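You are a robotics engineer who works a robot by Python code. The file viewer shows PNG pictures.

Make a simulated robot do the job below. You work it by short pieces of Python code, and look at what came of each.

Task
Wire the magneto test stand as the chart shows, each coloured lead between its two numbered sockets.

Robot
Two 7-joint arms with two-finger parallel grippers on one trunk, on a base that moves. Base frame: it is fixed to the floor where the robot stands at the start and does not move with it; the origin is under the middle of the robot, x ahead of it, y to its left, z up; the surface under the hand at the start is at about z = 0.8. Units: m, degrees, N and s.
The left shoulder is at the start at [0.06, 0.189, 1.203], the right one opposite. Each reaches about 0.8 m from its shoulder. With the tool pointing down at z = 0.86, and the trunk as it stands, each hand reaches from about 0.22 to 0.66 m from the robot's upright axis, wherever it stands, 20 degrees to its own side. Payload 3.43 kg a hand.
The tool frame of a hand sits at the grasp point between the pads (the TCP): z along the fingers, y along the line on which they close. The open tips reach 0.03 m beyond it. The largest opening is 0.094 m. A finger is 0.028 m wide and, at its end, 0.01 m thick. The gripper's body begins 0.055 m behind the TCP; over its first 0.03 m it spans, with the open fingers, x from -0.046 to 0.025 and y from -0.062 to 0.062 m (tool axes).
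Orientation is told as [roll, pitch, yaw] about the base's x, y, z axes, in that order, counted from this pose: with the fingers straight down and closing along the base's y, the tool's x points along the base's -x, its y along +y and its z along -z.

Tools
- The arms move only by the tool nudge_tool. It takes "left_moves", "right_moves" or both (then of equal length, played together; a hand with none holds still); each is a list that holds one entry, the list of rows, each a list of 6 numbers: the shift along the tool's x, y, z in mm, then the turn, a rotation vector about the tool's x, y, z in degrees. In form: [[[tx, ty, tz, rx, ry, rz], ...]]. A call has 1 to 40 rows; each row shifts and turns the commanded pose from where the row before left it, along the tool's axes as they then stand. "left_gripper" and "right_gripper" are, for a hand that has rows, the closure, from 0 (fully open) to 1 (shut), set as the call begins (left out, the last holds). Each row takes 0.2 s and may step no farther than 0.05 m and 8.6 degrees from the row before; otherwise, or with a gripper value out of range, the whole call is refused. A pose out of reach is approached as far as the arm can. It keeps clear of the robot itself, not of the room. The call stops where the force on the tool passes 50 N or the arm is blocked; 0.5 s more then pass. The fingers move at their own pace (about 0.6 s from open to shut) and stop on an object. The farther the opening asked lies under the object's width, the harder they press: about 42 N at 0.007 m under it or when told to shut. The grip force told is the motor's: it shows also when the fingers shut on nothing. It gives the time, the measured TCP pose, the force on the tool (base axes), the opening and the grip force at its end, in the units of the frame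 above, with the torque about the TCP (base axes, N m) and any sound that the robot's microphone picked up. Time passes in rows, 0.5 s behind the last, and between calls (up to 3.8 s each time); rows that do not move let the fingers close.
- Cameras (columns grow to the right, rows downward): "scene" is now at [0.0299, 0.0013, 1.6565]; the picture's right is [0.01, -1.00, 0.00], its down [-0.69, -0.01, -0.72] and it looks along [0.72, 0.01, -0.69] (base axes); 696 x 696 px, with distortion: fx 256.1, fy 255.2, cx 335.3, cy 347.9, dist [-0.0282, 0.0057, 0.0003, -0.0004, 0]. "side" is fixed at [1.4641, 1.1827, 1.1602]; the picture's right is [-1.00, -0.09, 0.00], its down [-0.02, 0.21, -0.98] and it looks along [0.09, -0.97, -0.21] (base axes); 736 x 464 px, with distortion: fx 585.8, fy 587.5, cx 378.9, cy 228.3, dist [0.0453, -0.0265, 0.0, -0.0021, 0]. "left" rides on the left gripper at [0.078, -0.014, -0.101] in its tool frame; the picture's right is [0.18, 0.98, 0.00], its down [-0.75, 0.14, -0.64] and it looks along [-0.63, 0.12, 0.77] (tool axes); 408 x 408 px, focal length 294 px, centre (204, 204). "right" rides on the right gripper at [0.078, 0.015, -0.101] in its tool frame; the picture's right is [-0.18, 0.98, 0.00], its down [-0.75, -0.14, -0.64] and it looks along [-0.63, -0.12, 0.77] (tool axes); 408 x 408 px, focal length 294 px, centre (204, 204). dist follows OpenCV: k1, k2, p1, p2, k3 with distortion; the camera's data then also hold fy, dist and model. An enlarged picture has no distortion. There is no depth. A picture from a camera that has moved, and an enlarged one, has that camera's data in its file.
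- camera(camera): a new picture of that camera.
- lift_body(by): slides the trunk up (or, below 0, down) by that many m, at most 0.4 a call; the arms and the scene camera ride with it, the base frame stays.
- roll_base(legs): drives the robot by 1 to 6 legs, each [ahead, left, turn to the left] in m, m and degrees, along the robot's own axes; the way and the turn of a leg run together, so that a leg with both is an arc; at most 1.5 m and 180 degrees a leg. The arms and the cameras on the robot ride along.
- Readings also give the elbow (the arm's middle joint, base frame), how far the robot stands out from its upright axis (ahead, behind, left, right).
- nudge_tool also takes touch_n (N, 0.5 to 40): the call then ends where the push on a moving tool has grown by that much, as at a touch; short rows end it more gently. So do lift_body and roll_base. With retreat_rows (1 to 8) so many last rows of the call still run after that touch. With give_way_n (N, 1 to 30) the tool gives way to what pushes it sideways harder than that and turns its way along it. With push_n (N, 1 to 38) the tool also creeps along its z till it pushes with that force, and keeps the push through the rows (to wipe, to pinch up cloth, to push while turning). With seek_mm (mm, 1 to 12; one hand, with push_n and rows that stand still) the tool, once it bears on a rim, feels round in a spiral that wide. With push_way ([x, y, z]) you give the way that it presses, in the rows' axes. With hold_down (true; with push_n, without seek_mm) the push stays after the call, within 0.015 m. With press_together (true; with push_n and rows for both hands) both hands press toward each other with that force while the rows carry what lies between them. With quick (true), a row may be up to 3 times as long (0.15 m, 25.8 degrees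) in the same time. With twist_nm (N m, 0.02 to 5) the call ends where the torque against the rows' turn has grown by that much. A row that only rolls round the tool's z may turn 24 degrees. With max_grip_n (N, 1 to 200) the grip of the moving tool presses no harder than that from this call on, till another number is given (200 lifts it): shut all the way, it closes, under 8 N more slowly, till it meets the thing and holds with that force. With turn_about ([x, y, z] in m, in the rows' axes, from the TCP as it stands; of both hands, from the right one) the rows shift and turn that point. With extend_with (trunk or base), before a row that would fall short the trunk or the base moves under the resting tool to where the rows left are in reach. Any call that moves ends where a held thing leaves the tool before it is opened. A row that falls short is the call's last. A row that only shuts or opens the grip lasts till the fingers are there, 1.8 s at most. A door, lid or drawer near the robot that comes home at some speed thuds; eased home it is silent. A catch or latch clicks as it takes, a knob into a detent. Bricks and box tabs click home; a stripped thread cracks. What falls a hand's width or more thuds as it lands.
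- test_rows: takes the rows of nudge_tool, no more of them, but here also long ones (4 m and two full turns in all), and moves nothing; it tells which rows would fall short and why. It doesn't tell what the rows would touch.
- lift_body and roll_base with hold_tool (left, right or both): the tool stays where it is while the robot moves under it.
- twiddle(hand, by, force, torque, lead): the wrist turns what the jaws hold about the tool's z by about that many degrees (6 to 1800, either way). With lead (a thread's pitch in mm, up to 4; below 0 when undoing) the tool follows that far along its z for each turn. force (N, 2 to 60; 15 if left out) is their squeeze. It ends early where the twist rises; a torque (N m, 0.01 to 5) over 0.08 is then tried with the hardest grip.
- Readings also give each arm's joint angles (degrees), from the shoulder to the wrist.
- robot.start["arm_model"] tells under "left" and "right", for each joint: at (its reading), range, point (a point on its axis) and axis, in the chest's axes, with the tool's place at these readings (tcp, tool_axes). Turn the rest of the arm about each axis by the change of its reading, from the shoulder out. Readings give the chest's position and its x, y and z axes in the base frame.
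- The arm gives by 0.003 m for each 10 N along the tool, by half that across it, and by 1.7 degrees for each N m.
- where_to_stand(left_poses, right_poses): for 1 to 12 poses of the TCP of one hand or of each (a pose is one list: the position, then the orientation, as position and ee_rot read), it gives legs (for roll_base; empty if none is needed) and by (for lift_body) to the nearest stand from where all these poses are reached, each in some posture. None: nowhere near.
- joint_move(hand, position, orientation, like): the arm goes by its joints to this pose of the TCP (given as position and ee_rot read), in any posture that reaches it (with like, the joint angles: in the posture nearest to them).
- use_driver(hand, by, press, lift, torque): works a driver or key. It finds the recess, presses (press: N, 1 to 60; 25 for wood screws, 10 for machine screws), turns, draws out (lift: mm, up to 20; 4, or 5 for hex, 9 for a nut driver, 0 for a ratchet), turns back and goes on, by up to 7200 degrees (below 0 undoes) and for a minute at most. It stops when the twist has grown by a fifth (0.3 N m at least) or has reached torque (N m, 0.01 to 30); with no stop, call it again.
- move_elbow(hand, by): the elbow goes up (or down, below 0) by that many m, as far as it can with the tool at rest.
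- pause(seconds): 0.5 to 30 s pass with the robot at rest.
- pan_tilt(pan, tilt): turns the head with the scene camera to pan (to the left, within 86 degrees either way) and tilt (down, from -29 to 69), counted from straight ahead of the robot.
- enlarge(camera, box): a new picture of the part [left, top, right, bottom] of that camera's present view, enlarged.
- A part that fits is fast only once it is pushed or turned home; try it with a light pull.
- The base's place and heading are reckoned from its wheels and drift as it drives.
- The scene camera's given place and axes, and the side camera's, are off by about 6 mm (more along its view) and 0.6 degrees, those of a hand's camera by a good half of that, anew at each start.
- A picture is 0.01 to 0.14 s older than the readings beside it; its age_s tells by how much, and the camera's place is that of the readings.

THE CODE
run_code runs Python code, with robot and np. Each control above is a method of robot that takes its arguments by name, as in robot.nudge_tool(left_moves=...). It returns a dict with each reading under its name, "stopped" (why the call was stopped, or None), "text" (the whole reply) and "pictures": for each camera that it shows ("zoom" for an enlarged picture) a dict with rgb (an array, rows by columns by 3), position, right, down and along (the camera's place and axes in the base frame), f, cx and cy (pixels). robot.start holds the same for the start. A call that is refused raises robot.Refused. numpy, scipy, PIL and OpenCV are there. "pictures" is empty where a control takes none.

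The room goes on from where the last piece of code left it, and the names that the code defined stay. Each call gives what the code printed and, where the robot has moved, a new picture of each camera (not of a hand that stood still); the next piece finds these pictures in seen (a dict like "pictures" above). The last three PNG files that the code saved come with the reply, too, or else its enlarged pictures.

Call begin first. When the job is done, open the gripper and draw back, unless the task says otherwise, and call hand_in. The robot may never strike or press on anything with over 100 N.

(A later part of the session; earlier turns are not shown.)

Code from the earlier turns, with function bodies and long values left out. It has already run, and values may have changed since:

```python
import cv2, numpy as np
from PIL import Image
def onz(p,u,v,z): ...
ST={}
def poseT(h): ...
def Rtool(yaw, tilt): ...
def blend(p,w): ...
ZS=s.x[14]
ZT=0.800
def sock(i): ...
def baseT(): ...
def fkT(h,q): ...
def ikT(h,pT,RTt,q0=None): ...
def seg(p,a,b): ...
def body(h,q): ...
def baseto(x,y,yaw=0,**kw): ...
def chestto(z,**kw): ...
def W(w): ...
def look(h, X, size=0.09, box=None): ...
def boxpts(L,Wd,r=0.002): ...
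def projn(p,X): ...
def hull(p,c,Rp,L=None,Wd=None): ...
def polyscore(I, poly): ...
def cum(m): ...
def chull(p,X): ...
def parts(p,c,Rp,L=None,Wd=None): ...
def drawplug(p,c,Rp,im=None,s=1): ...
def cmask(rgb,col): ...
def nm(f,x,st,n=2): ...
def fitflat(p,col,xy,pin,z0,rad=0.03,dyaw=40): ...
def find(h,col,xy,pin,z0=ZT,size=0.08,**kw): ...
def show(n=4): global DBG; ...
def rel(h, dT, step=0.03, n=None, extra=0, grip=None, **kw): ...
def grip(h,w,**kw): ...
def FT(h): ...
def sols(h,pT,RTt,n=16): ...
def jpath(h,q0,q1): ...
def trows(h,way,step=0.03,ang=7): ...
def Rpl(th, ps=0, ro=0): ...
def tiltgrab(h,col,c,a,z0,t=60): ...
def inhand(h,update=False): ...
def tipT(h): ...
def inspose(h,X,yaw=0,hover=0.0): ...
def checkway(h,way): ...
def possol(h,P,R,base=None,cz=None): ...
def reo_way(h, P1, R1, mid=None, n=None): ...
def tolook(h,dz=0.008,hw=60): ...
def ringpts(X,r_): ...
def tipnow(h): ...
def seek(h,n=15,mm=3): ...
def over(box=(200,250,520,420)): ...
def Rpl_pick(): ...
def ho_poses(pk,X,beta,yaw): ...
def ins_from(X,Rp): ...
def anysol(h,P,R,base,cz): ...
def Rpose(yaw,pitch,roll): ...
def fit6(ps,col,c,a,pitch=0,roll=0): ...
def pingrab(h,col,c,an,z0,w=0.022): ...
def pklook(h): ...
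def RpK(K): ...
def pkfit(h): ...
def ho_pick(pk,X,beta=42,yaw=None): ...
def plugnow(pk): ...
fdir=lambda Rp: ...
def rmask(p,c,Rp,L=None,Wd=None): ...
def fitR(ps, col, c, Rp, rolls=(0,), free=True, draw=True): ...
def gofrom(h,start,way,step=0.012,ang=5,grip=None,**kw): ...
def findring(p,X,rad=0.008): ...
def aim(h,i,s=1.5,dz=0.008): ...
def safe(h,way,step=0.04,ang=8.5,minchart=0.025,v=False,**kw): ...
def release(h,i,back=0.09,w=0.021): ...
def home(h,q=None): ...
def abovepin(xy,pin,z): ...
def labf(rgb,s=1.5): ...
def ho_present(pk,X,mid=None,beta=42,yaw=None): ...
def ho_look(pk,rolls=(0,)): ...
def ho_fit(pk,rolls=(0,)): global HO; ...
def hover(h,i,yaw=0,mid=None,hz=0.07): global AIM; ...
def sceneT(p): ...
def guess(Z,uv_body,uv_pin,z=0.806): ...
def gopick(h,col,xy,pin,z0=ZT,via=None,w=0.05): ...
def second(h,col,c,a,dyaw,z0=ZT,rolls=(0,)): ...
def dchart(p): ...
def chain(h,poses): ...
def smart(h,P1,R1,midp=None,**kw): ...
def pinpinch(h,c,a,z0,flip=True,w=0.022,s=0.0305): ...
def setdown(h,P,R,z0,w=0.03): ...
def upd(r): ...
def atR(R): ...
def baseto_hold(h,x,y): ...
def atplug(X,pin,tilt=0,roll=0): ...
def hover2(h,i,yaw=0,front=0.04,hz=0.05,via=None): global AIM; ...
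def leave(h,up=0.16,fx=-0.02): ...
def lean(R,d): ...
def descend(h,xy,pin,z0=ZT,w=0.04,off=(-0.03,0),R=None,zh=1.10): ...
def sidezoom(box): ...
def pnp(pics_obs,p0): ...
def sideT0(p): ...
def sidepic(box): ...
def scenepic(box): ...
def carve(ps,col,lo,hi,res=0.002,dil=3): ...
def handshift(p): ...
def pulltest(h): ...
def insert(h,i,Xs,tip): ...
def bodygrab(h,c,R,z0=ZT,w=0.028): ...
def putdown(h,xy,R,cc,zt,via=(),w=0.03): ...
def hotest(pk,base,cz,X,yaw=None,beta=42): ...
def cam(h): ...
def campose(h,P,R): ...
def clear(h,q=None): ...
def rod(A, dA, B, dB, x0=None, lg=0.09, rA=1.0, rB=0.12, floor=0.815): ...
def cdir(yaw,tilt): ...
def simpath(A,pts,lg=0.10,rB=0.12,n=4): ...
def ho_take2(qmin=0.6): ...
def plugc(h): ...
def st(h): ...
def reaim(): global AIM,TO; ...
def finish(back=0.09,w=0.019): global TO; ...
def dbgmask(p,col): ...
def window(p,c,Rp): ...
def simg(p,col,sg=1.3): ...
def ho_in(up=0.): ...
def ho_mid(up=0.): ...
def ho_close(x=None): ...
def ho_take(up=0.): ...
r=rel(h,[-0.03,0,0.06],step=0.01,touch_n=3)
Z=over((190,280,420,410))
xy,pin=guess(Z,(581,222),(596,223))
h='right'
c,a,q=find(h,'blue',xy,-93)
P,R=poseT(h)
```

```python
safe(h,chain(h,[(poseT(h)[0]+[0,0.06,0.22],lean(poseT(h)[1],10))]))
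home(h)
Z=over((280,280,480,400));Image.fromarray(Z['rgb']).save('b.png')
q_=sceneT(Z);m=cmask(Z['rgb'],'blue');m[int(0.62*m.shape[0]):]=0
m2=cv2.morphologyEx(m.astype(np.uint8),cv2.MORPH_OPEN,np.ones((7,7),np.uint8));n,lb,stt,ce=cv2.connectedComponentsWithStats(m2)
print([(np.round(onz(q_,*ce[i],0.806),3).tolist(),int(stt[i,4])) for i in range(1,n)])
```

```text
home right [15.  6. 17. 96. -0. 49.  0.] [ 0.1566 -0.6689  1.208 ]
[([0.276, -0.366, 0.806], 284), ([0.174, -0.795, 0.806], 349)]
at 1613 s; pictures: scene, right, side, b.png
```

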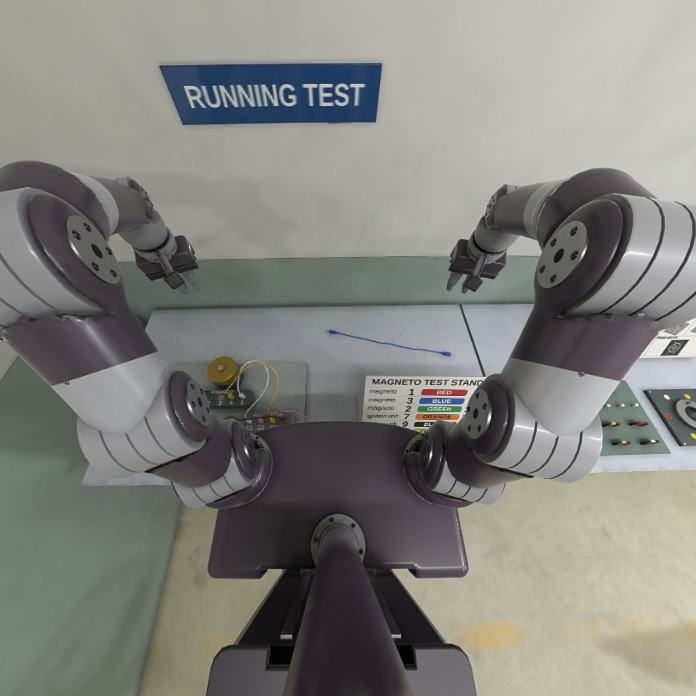

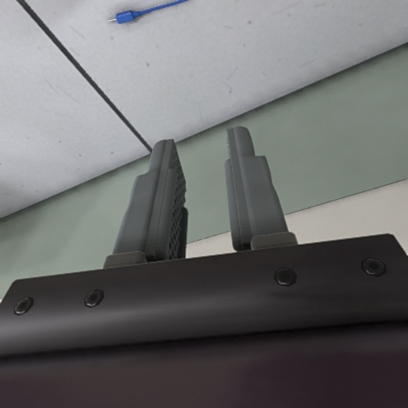

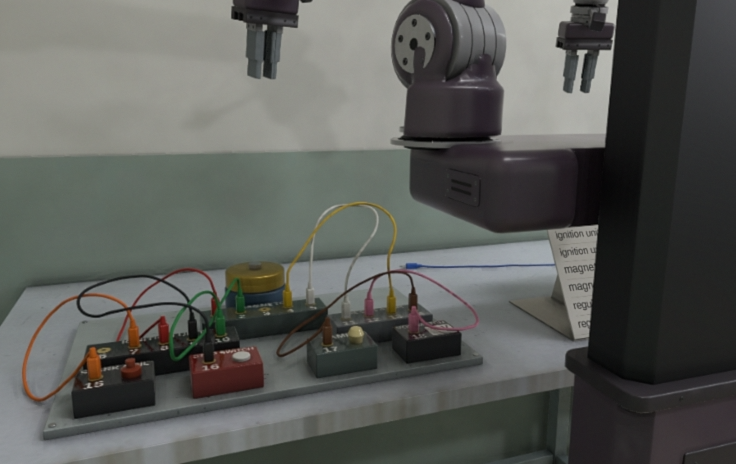

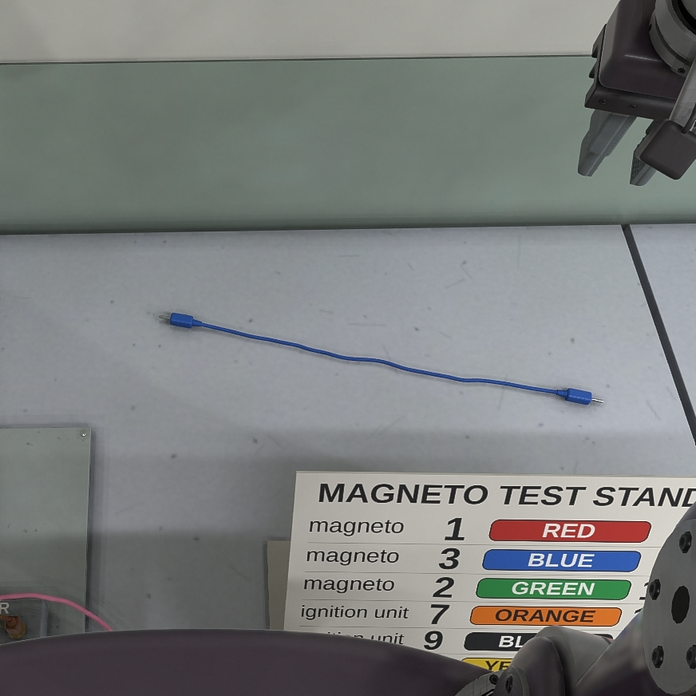

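```python
baseto(-0.297,-0.44);h='left'
descend(h,(0.278,-0.363),77)
c,a,q=find(h,'blue',(0.278,-0.363),77);assert q>0.8
pingrab(h,'blue',c,[a,0,0],ZT,w=0.018)
assert 0.001<ST['left_width']<0.006
rel(h,[0,0.01,0.02]);cam(h)
safe(h,chain(h,[atplug([0.255,-0.27,0.83],84),atplug([0.24,-0.19,0.83],88)]),v=True)
baseto(-0.31,-0.06);print(baseT(),plugnow(h)[0])
P,R=atplug([0.235,0.195,0.83],90);safe(h,[(P,R)])
setdown(h,P,R,ZT,w=0.025)
c,a,q=find(h,'blue',(0.235,0.195),90)
safe(h,chain(h,[(poseT(h)[0]+[-0.04,0,0.22],lean(poseT(h)[1],12))]))
home(h)
Z=over((230,270,470,400));Image.fromarray(Z['rgb']).save('b.png');show()
```

```text
left q [-9. 73. 10. 53.  0. 44. 86.] err 0.0025 chart 0.07400000000000001
find blue [ 0.2806 -0.3607  0.806 ] 77.9 q 0.9
touch True dz -0.0002 [ 0.1647 -0.6188  0.    ]
width 0.0018 41.8 [ 0.0255 -1.4316 -0.9   ]
left q [11. 66. 18. 62.  1. 33. 76.] err 0.0044 chart 0.07800000000000001
[-0.3081 -0.0687 -0.455 ] [0.2272 0.175  0.8267]
down True [0.2354 0.2241 0.8302]
find blue [0.2366 0.1933 0.806 ] 90.5 q 0.9
home left [22.  7. 15. 97.  0. 49. -0.] [0.1321 0.2704 1.2103]
at 1642 s; pictures: scene, right, left, side, b.png, a.png
```

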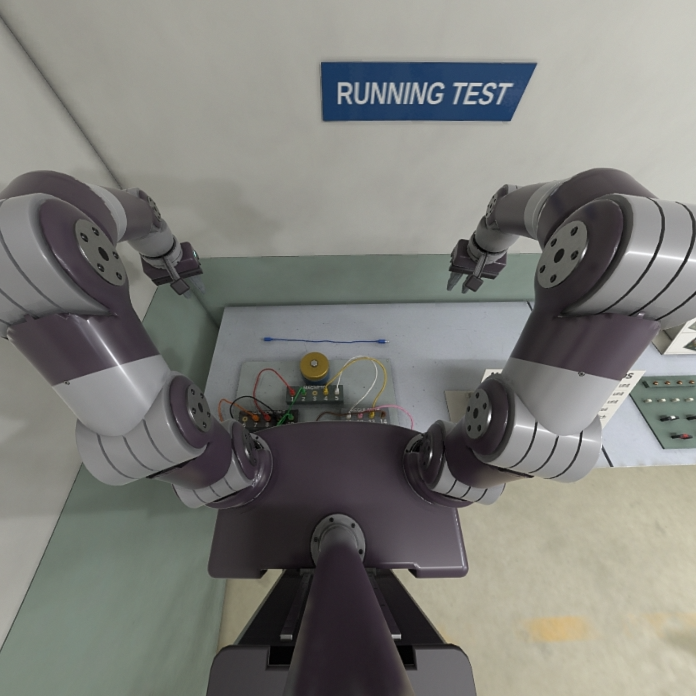

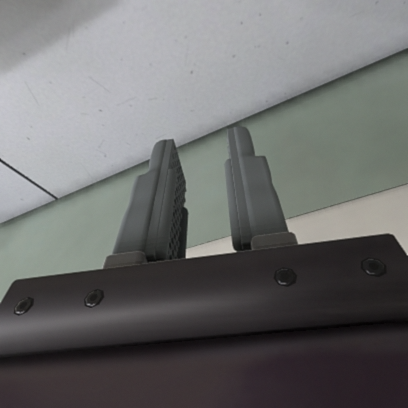

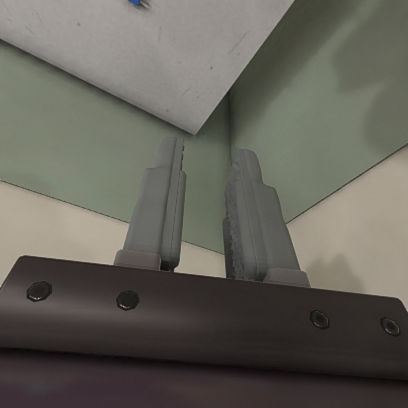

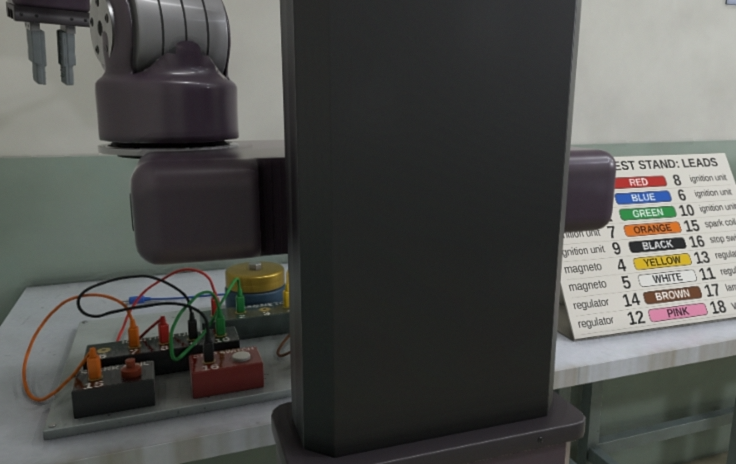

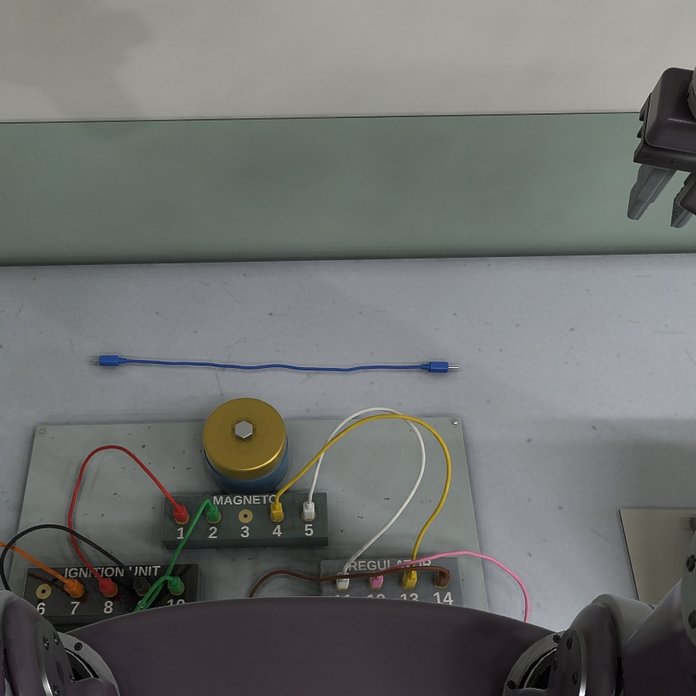

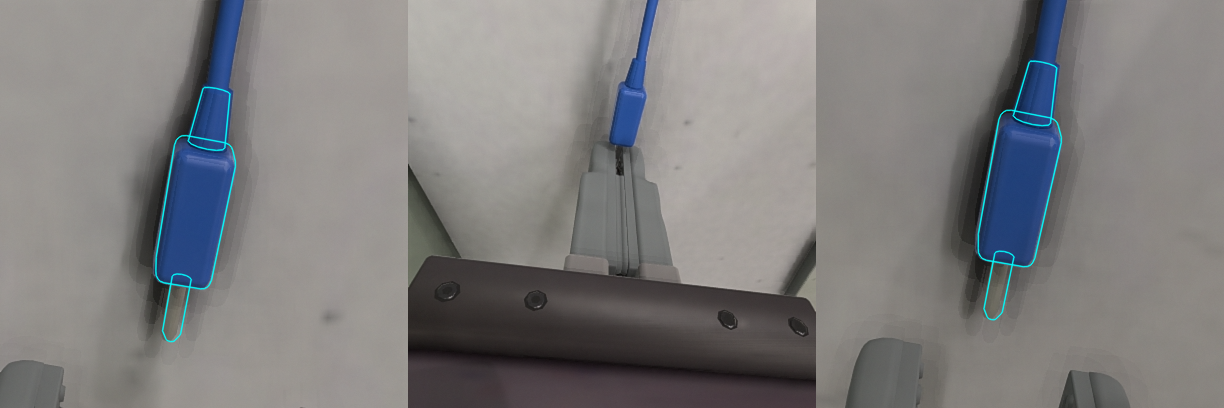

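```python
xy,pin=guess(Z,(438,367),(458,367));print(xy,pin)
h='right'
try:
    descend(h,xy,-90,off=(0,0))
    c,a,q=find(h,'blue',xy,-90);assert q>0.85
    pingrab(h,'blue',c,[a,0,0],ZT,w=0.018)
    assert 0.001<ST[h+'_width']<0.006
    rel(h,[0,0.005,0.03])
    b=baseT();X=np.array([b[0]+0.51,b[1]-0.0,1.025])
    P1,R1=ho_pick('right',X)
    safe(h,chain(h,[atplug([0.215,-0.205,0.89],-92,8),atplug([0.21,-0.14,0.965],-98,25),(P1,R1)]),v=True)
    HO_=ho_look('right');assert HO_['q']>0.85 and np.abs(HO_['x'][:3]).max()<5
    ho_in(1.0)
finally: show()
```

```text
[ 0.2171 -0.2523] -90.49873898076437
right q [ 3. 57. 25. 68.  0. 30. 87.] err 0.0017 chart 0.14100000000000001
find blue [ 0.2216 -0.2478  0.806 ] -92.7 q 0.94
touch True dz -0.0002 [-0.7835  0.4541 -0.5   ]
width 0.0015 41.8 [-0.4174  0.2929  0.1   ]
right q [-3. 28. 39. 82. 72. 42. 46.] err 0.0008 chart 0.14
left q [  1.  11.  58.  88.  94.  49. -86.] err 0.0021 chart 0.159
fitR [ 0.3 -0.4  1.7 -3.6 -0.5 -0.9  0.2 -0.3] q 0.93
between fingers (along, across, turn) [-0.9  0.2  0.1] q 0.84
at 1663 s; pictures: scene, right, left, side, a.png
```

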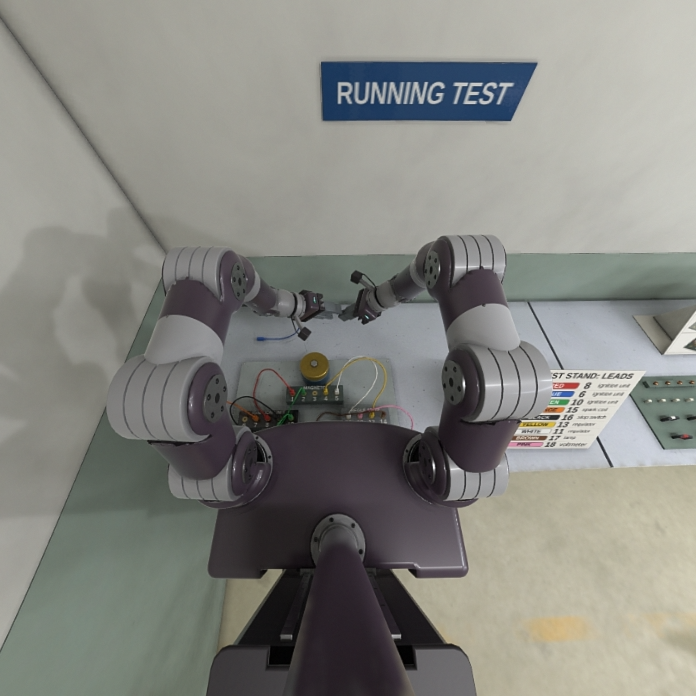

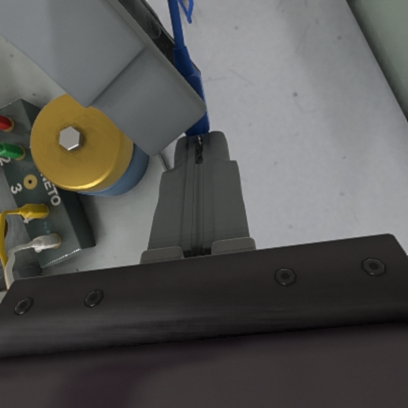

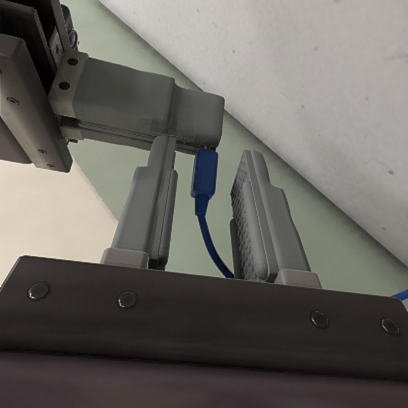

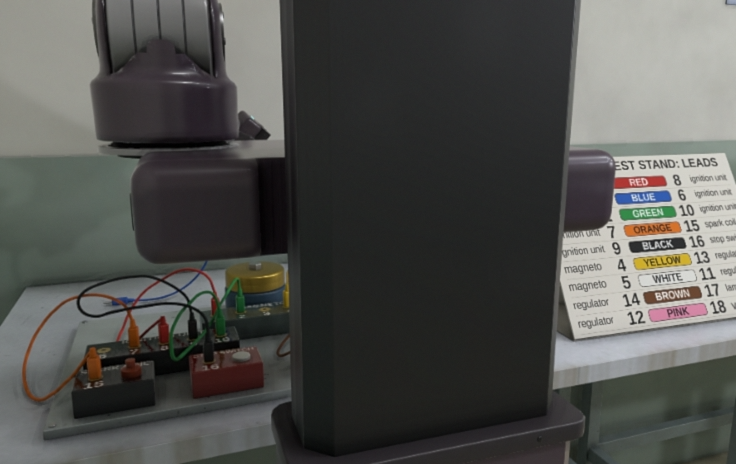

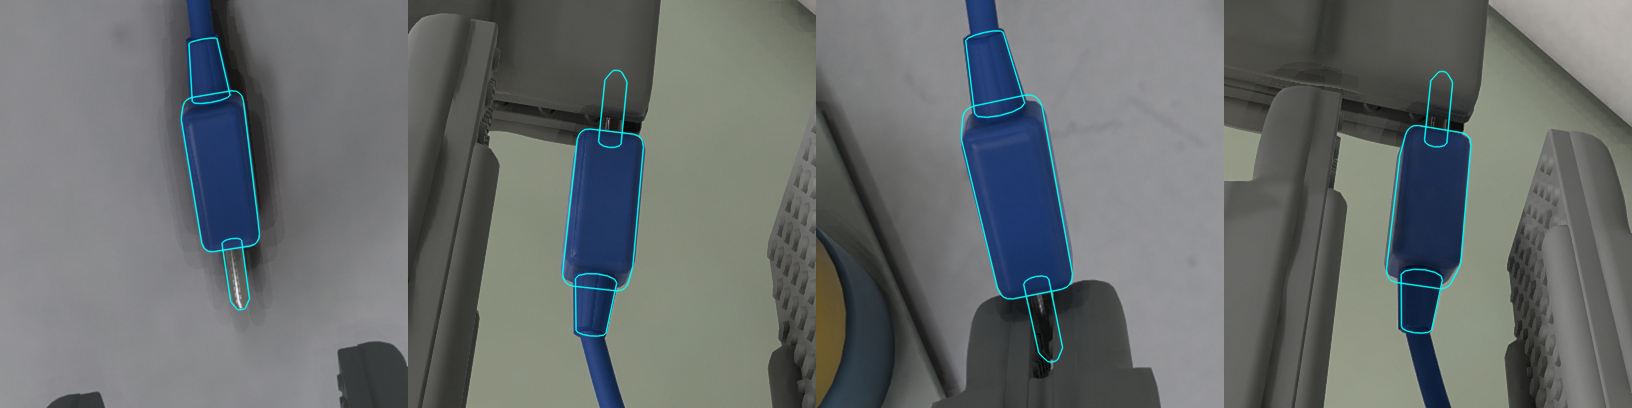

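```python
ho_close();home('right');h='left'
baseto(-0.38,-0.08);rel(h,np.array([0.115,0.015,1.02])-plugc(h))
baseto(-0.47,-0.09);print(plugc(h))
P1,R1=inspose(h,[0.005,0.025,ZS],0,0.12);smart(h,P1,R1,v=True);cam(h)
baseto_hold(h,-0.50,-0.13)
hover2(h,3,0,front=0.015,hz=0.05,via=[(-0.015,0.005,0.10)]);show()
print(clear(h))
```

```text
width 0.011 [-0.2453  0.4357  0.3   ]
home right [16.  2. 26. 91.  1. 48. -1.] [ 0.1457 -0.3678  1.2072]
[0.0221 0.0021 1.0197]
left q [-13.  -3.  66.  91.  62.  -8. -50.] err 0.0029 chart 0.275
base [-0.4958 -0.129  -0.755 ] [ -5.   1.  64.  87.  58.  -4. -52.]
left q [-10.   8.  90.  58.  45.  -8. -35.] err 0.001 chart 0.363
F [-0.1099 -0.4979 -0.6   ]
ring-model [ 2.8 -0.2  0. ] q 0.76 tip-ring [-3.3  0.6 16.2]
{'chart': np.float64(0.363), 'armlow': np.float64(1.042), 'wall': np.float64(0.361)}
at 1683 s; pictures: scene, right, left, side, a.png
```

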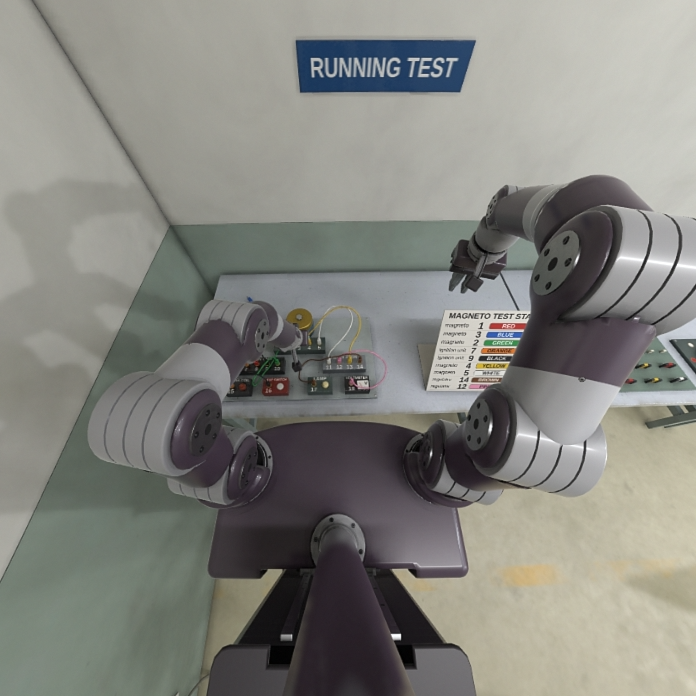

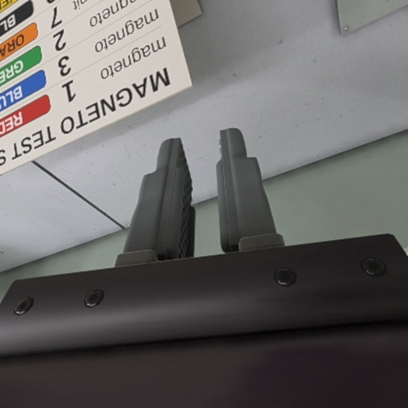

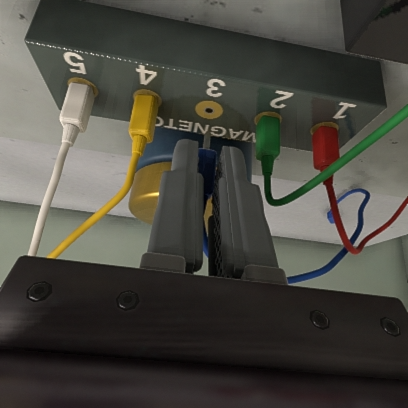

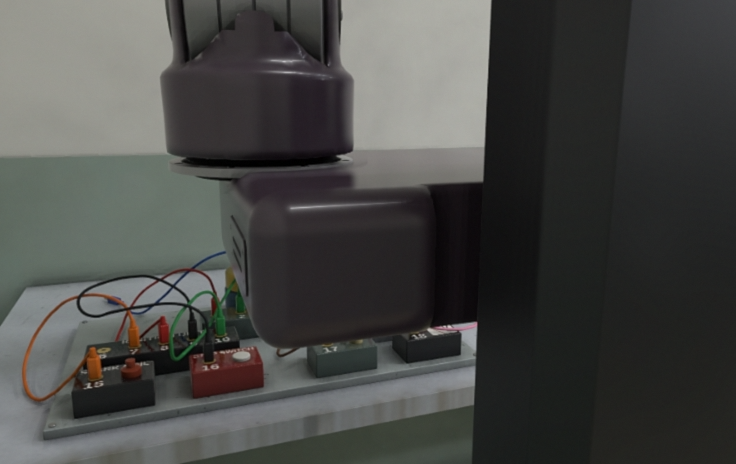

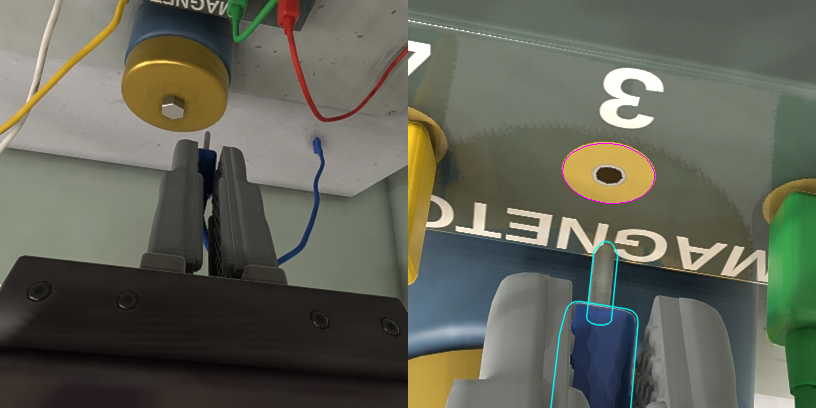

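```python
try: finish(w=0.019);cam(h)
finally: show()
r=chestto(1.38,touch_n=3);assert not r['stopped']
home(h)
Z=over((205,290,345,410));Image.fromarray(Z['rgb']).save('c.png')
```

```text
ring-model [-0. -0.  0.] q 0.76 tip-ring [-3.3  0.6 16.2]
ring-model [ 0.6 -0.6  0. ] q 0.69 tip-ring [-3.5 -0.9  4.6]
seek: heard snap depth -14.0 went [-1.2  0.1 -6.5] tip-ring [ -2.4   0.  -12.5] it sank and bears again, or is held from [-0.6848 -1.556   1.7   ]
press [-5.1 -0.3 16.6] dz -0.3 None None
done 3 blue [-12.  -5.  85.  82.  27. -14. -16.]
home left [22. -1. 33. 88.  0. 48. -1.] [-0.0594  0.2088  1.3673]
at 1710 s; pictures: scene, right, left, side, a.png, c.png
```

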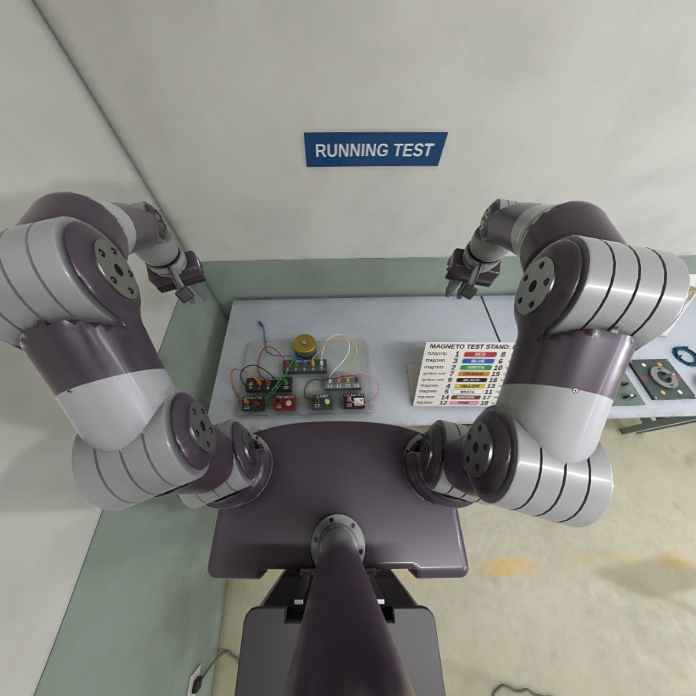

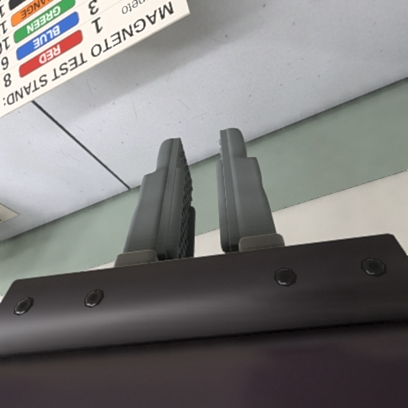

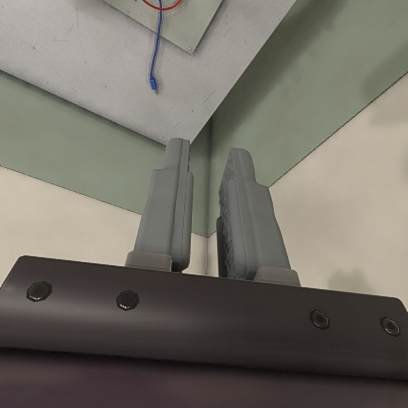

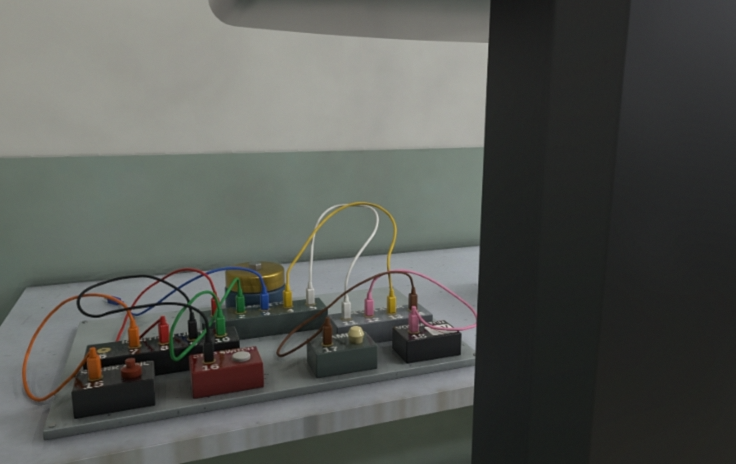

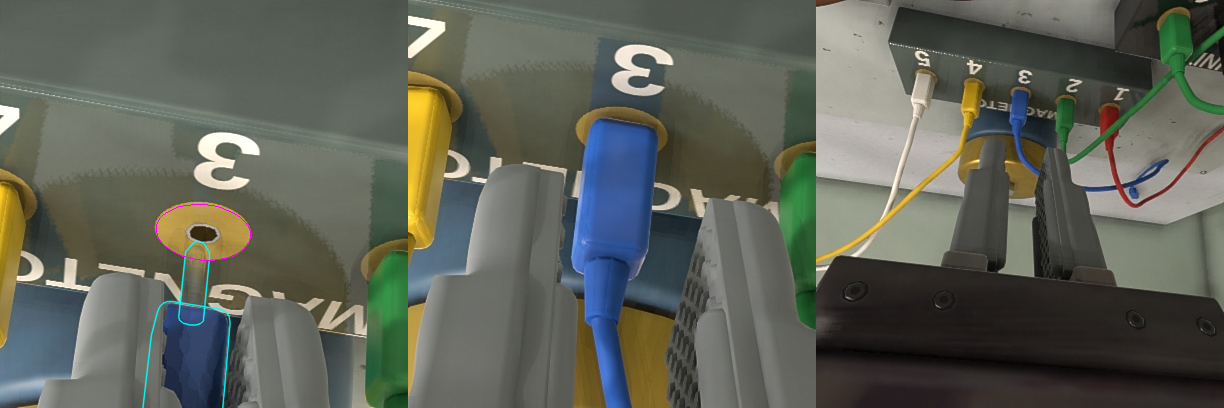

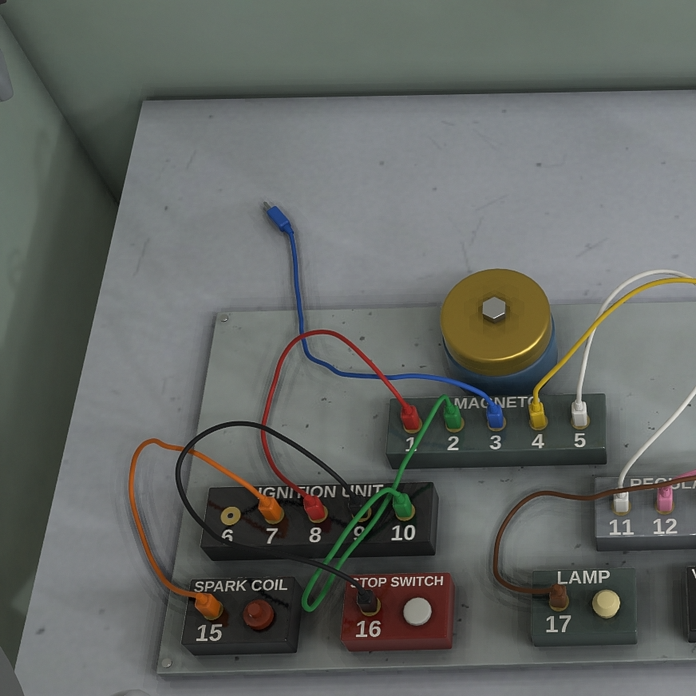

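```python
xy,pin=guess(Z,(278,217),(264,202));print(xy,pin)
baseto(-0.42,-0.07);chestto(1.22);baseto(-0.30,-0.07);h='left';print(baseT())
descend(h,xy,pin)
c,a,q=find(h,'blue',xy,pin);show()
```

```text
[0.2412 0.2291] 41.76043993800181
[-0.3013 -0.0702 -0.455 ]
left q [15. 64. 26. 45.  0. 44. 27.] err 0.0037 chart 0.10999999999999999
find blue [0.2432 0.2305 0.806 ] 34.7 q 0.71
at 1721 s; pictures: scene, right, left, side, a.png
```

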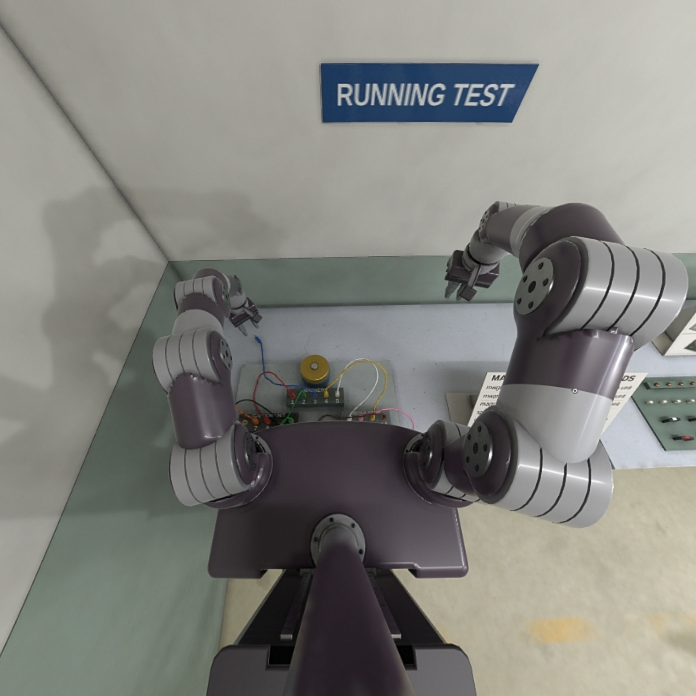

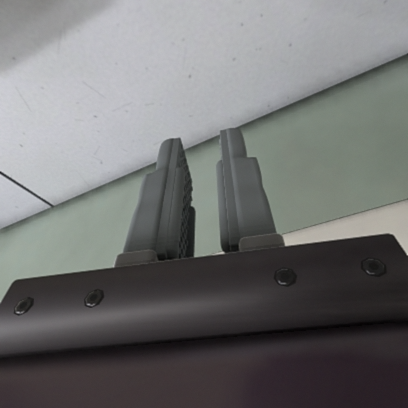

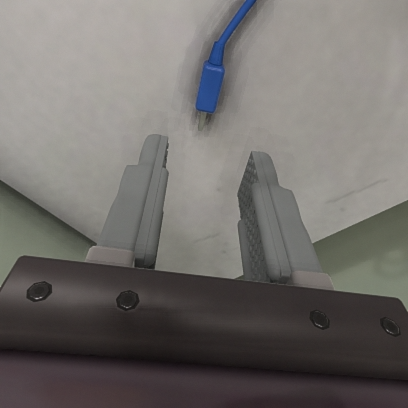

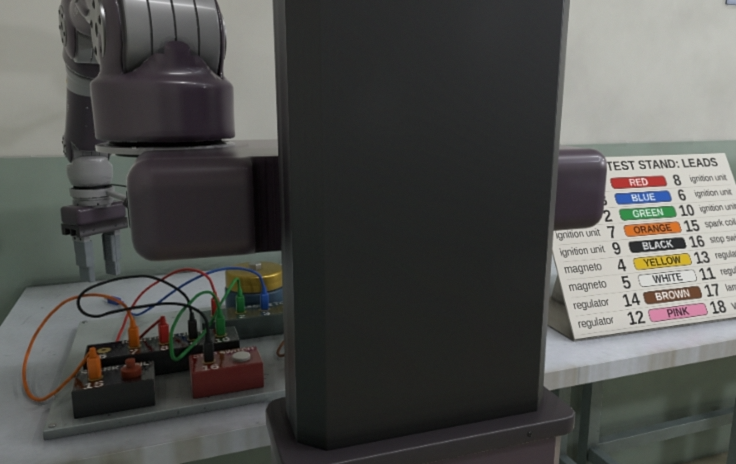

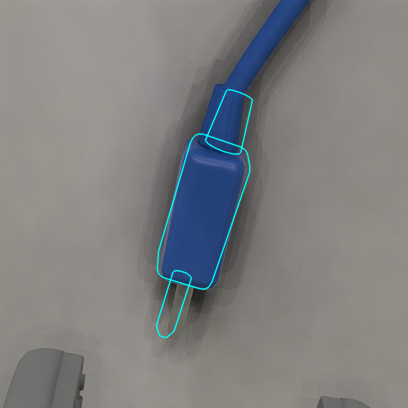

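```python
a=40
pingrab(h,'blue',c,[a,0,0],ZT,w=0.018)
assert 0.001<ST[h+'_width']<0.006
A=sock(3)+[0,0,0.036]
safe(h,chain(h,[atplug([0.245,0.23,0.83],a,0),atplug([0.26,0.17,0.88],30,0),atplug([0.255,0.12,0.94],25,0)]));st(h);cam(h)
chestto(1.37);st(h);cam(h)
Image.fromarray(over((215,270,375,410))['rgb']).save('c.png');show()
```

```text
touch True dz -0.0002 [1.2485 0.1061 0.5   ]
width 0.002 42.1 [0.2929 0.4174 1.5   ]
plug [0.254 0.118 0.939] d 0.286 F [-0.2  0.4 -0.8] wall 0.097
plug [0.254 0.119 1.087] d 0.348 F [-0.2  0.1  0.1] wall 0.096
at 1730 s; pictures: scene, right, left, side, c.png, a.png
```

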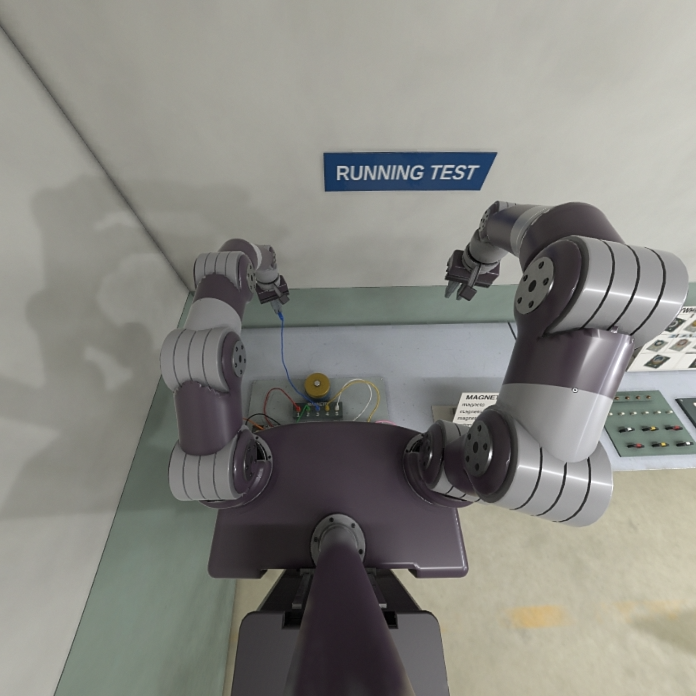

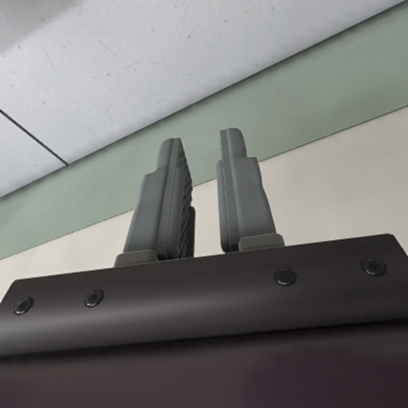

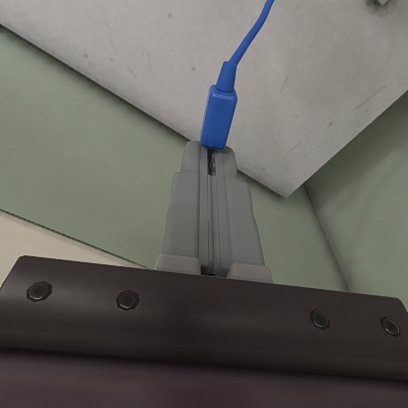

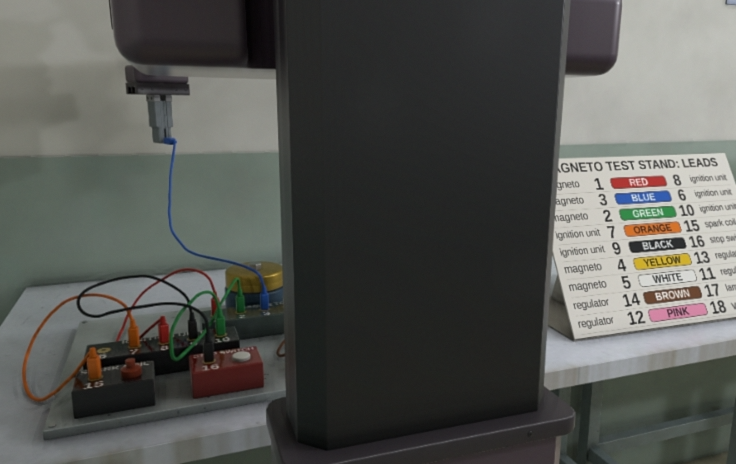

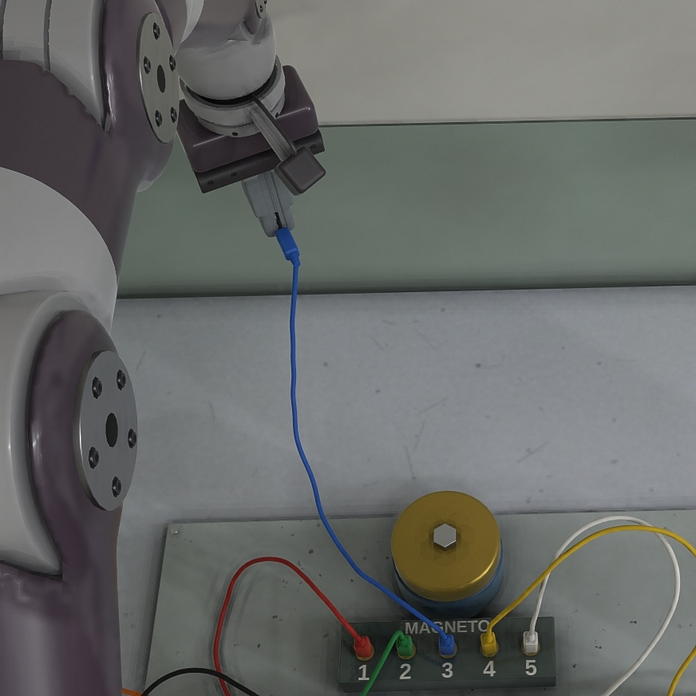

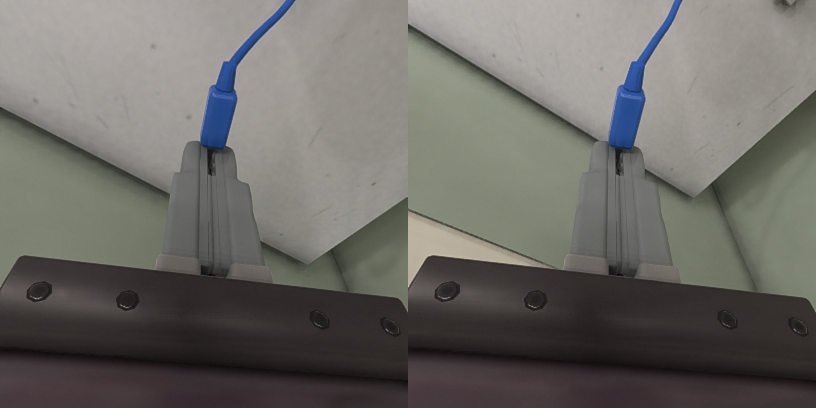

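```python
safe(h,chain(h,[atplug([0.15,0.13,1.175],50,0)]));st(h)
baseto(-0.44,-0.06);st(h)
safe(h,chain(h,[atplug([-0.02,0.18,1.175],85,0)]));st(h);cam(h)
baseto(-0.53,-0.05);st(h)
safe(h,chain(h,[atplug([-0.115,0.19,1.15],103,16)]));st(h)
chestto(1.30);baseto(-0.62,-0.035);st(h);cam(h)
chestto(1.25)
b=baseT();X=np.array([b[0]+0.41,b[1]+0.24,1.055])
P1,R1=ho_pick('left',X,42,30);safe(h,chain(h,[(P1,R1)]),v=True);st(h);cam(h)
Image.fromarray(over((215,270,375,410))['rgb']).save('c.png');show()
```

```text
plug [0.149 0.129 1.175] d 0.353 F [0.2 0.5 0. ] wall 0.195
plug [0.007 0.139 1.177] d 0.327 F [0.4 0.4 0.1] wall 0.252
plug [-0.017  0.181  1.175] d 0.346 F [-0.6 -0.5  0. ] wall 0.214
plug [-0.108  0.184  1.174] d 0.362 F [ 0.5  0.7 -0.1] wall 0.211
plug [-0.114  0.189  1.15 ] d 0.347 F [ 0.9  0.4 -0.2] wall 0.154
plug [-0.203  0.206  1.081] d 0.351 F [-0.2  0.6  0. ] wall 0.137
left q [39. 12. 55. 90. 60. 50. 30.] err 0.0011 chart 0.08399999999999999
plug [-0.208  0.204  1.055] d 0.339 F [-0.   0.4 -0.8] wall 0.076
at 1746 s; pictures: scene, right, left, side, c.png, a.png
```

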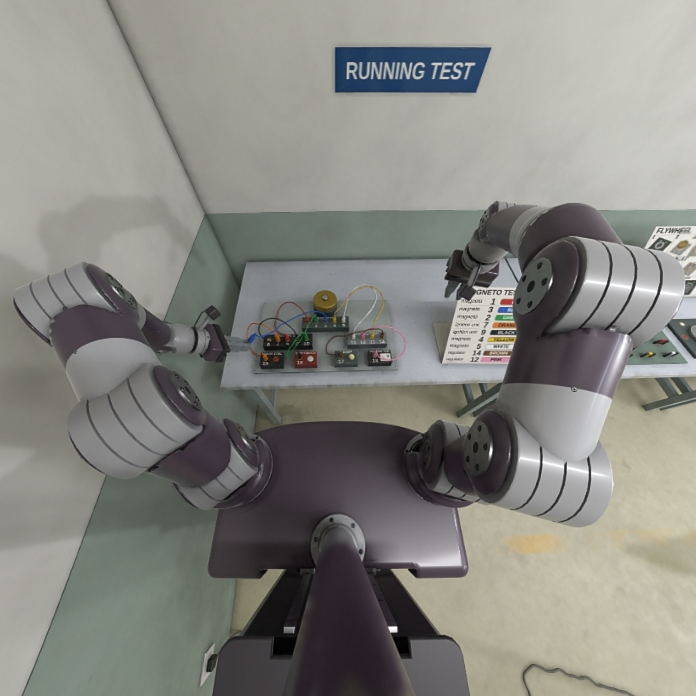

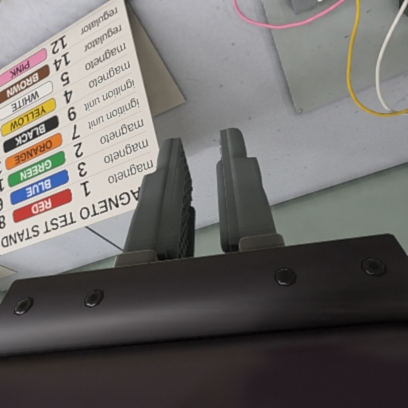

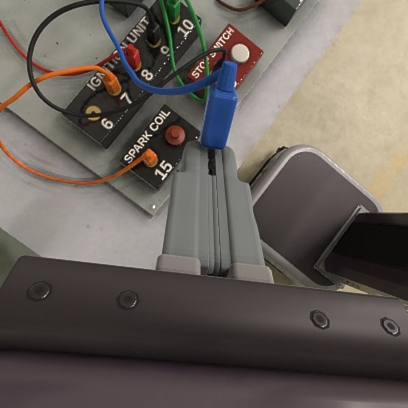

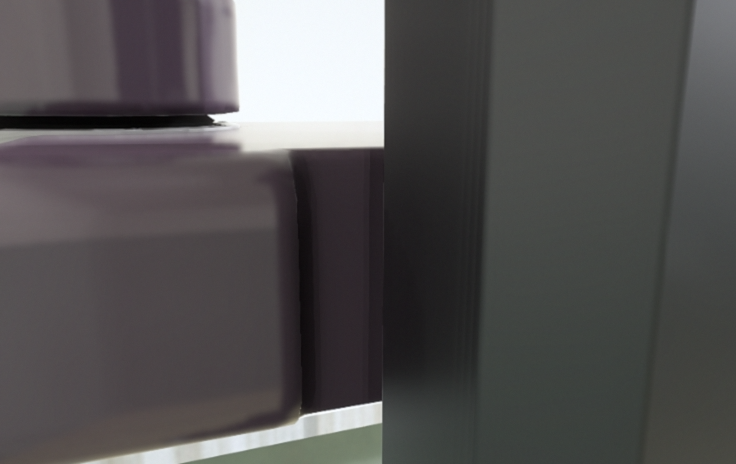

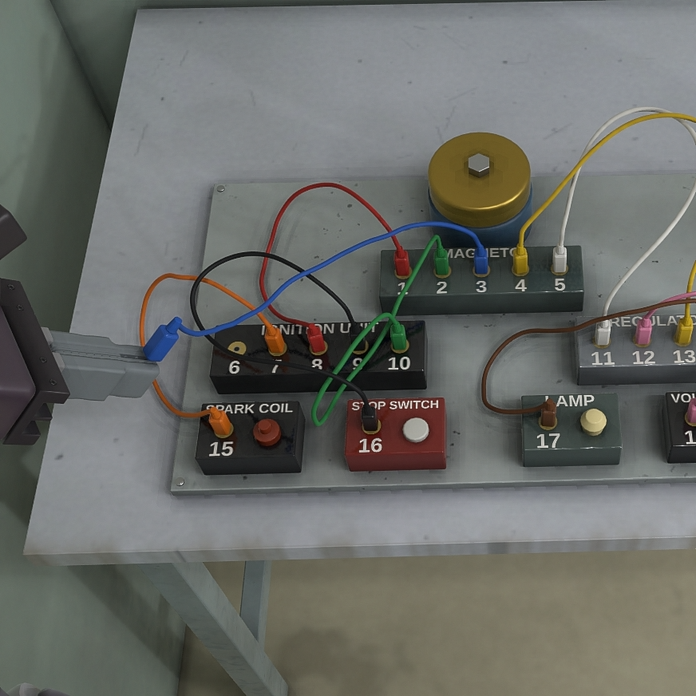

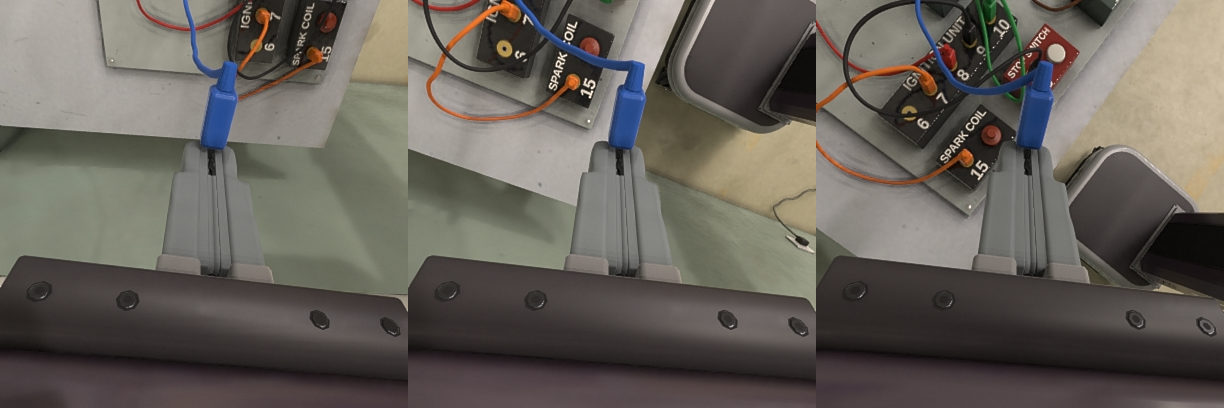

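```python
chestto(1.225);baseto(-0.68,-0.035);st(h);cam(h)
HO_=ho_look('left');show()
```

```text
plug [-0.27   0.207  1.027] d 0.369 F [ 0.5  0.2 -0.7] wall 0.074
right q [-37.   5.  87.  52. 101.  37. -69.] err 0.0028 chart 0.283
fitR [ 0.5  1.6 -2.6  1.  -0.4  0.2  0.2  0. ] q 0.81
at 1756 s; pictures: scene, right, left, side, a.png
```

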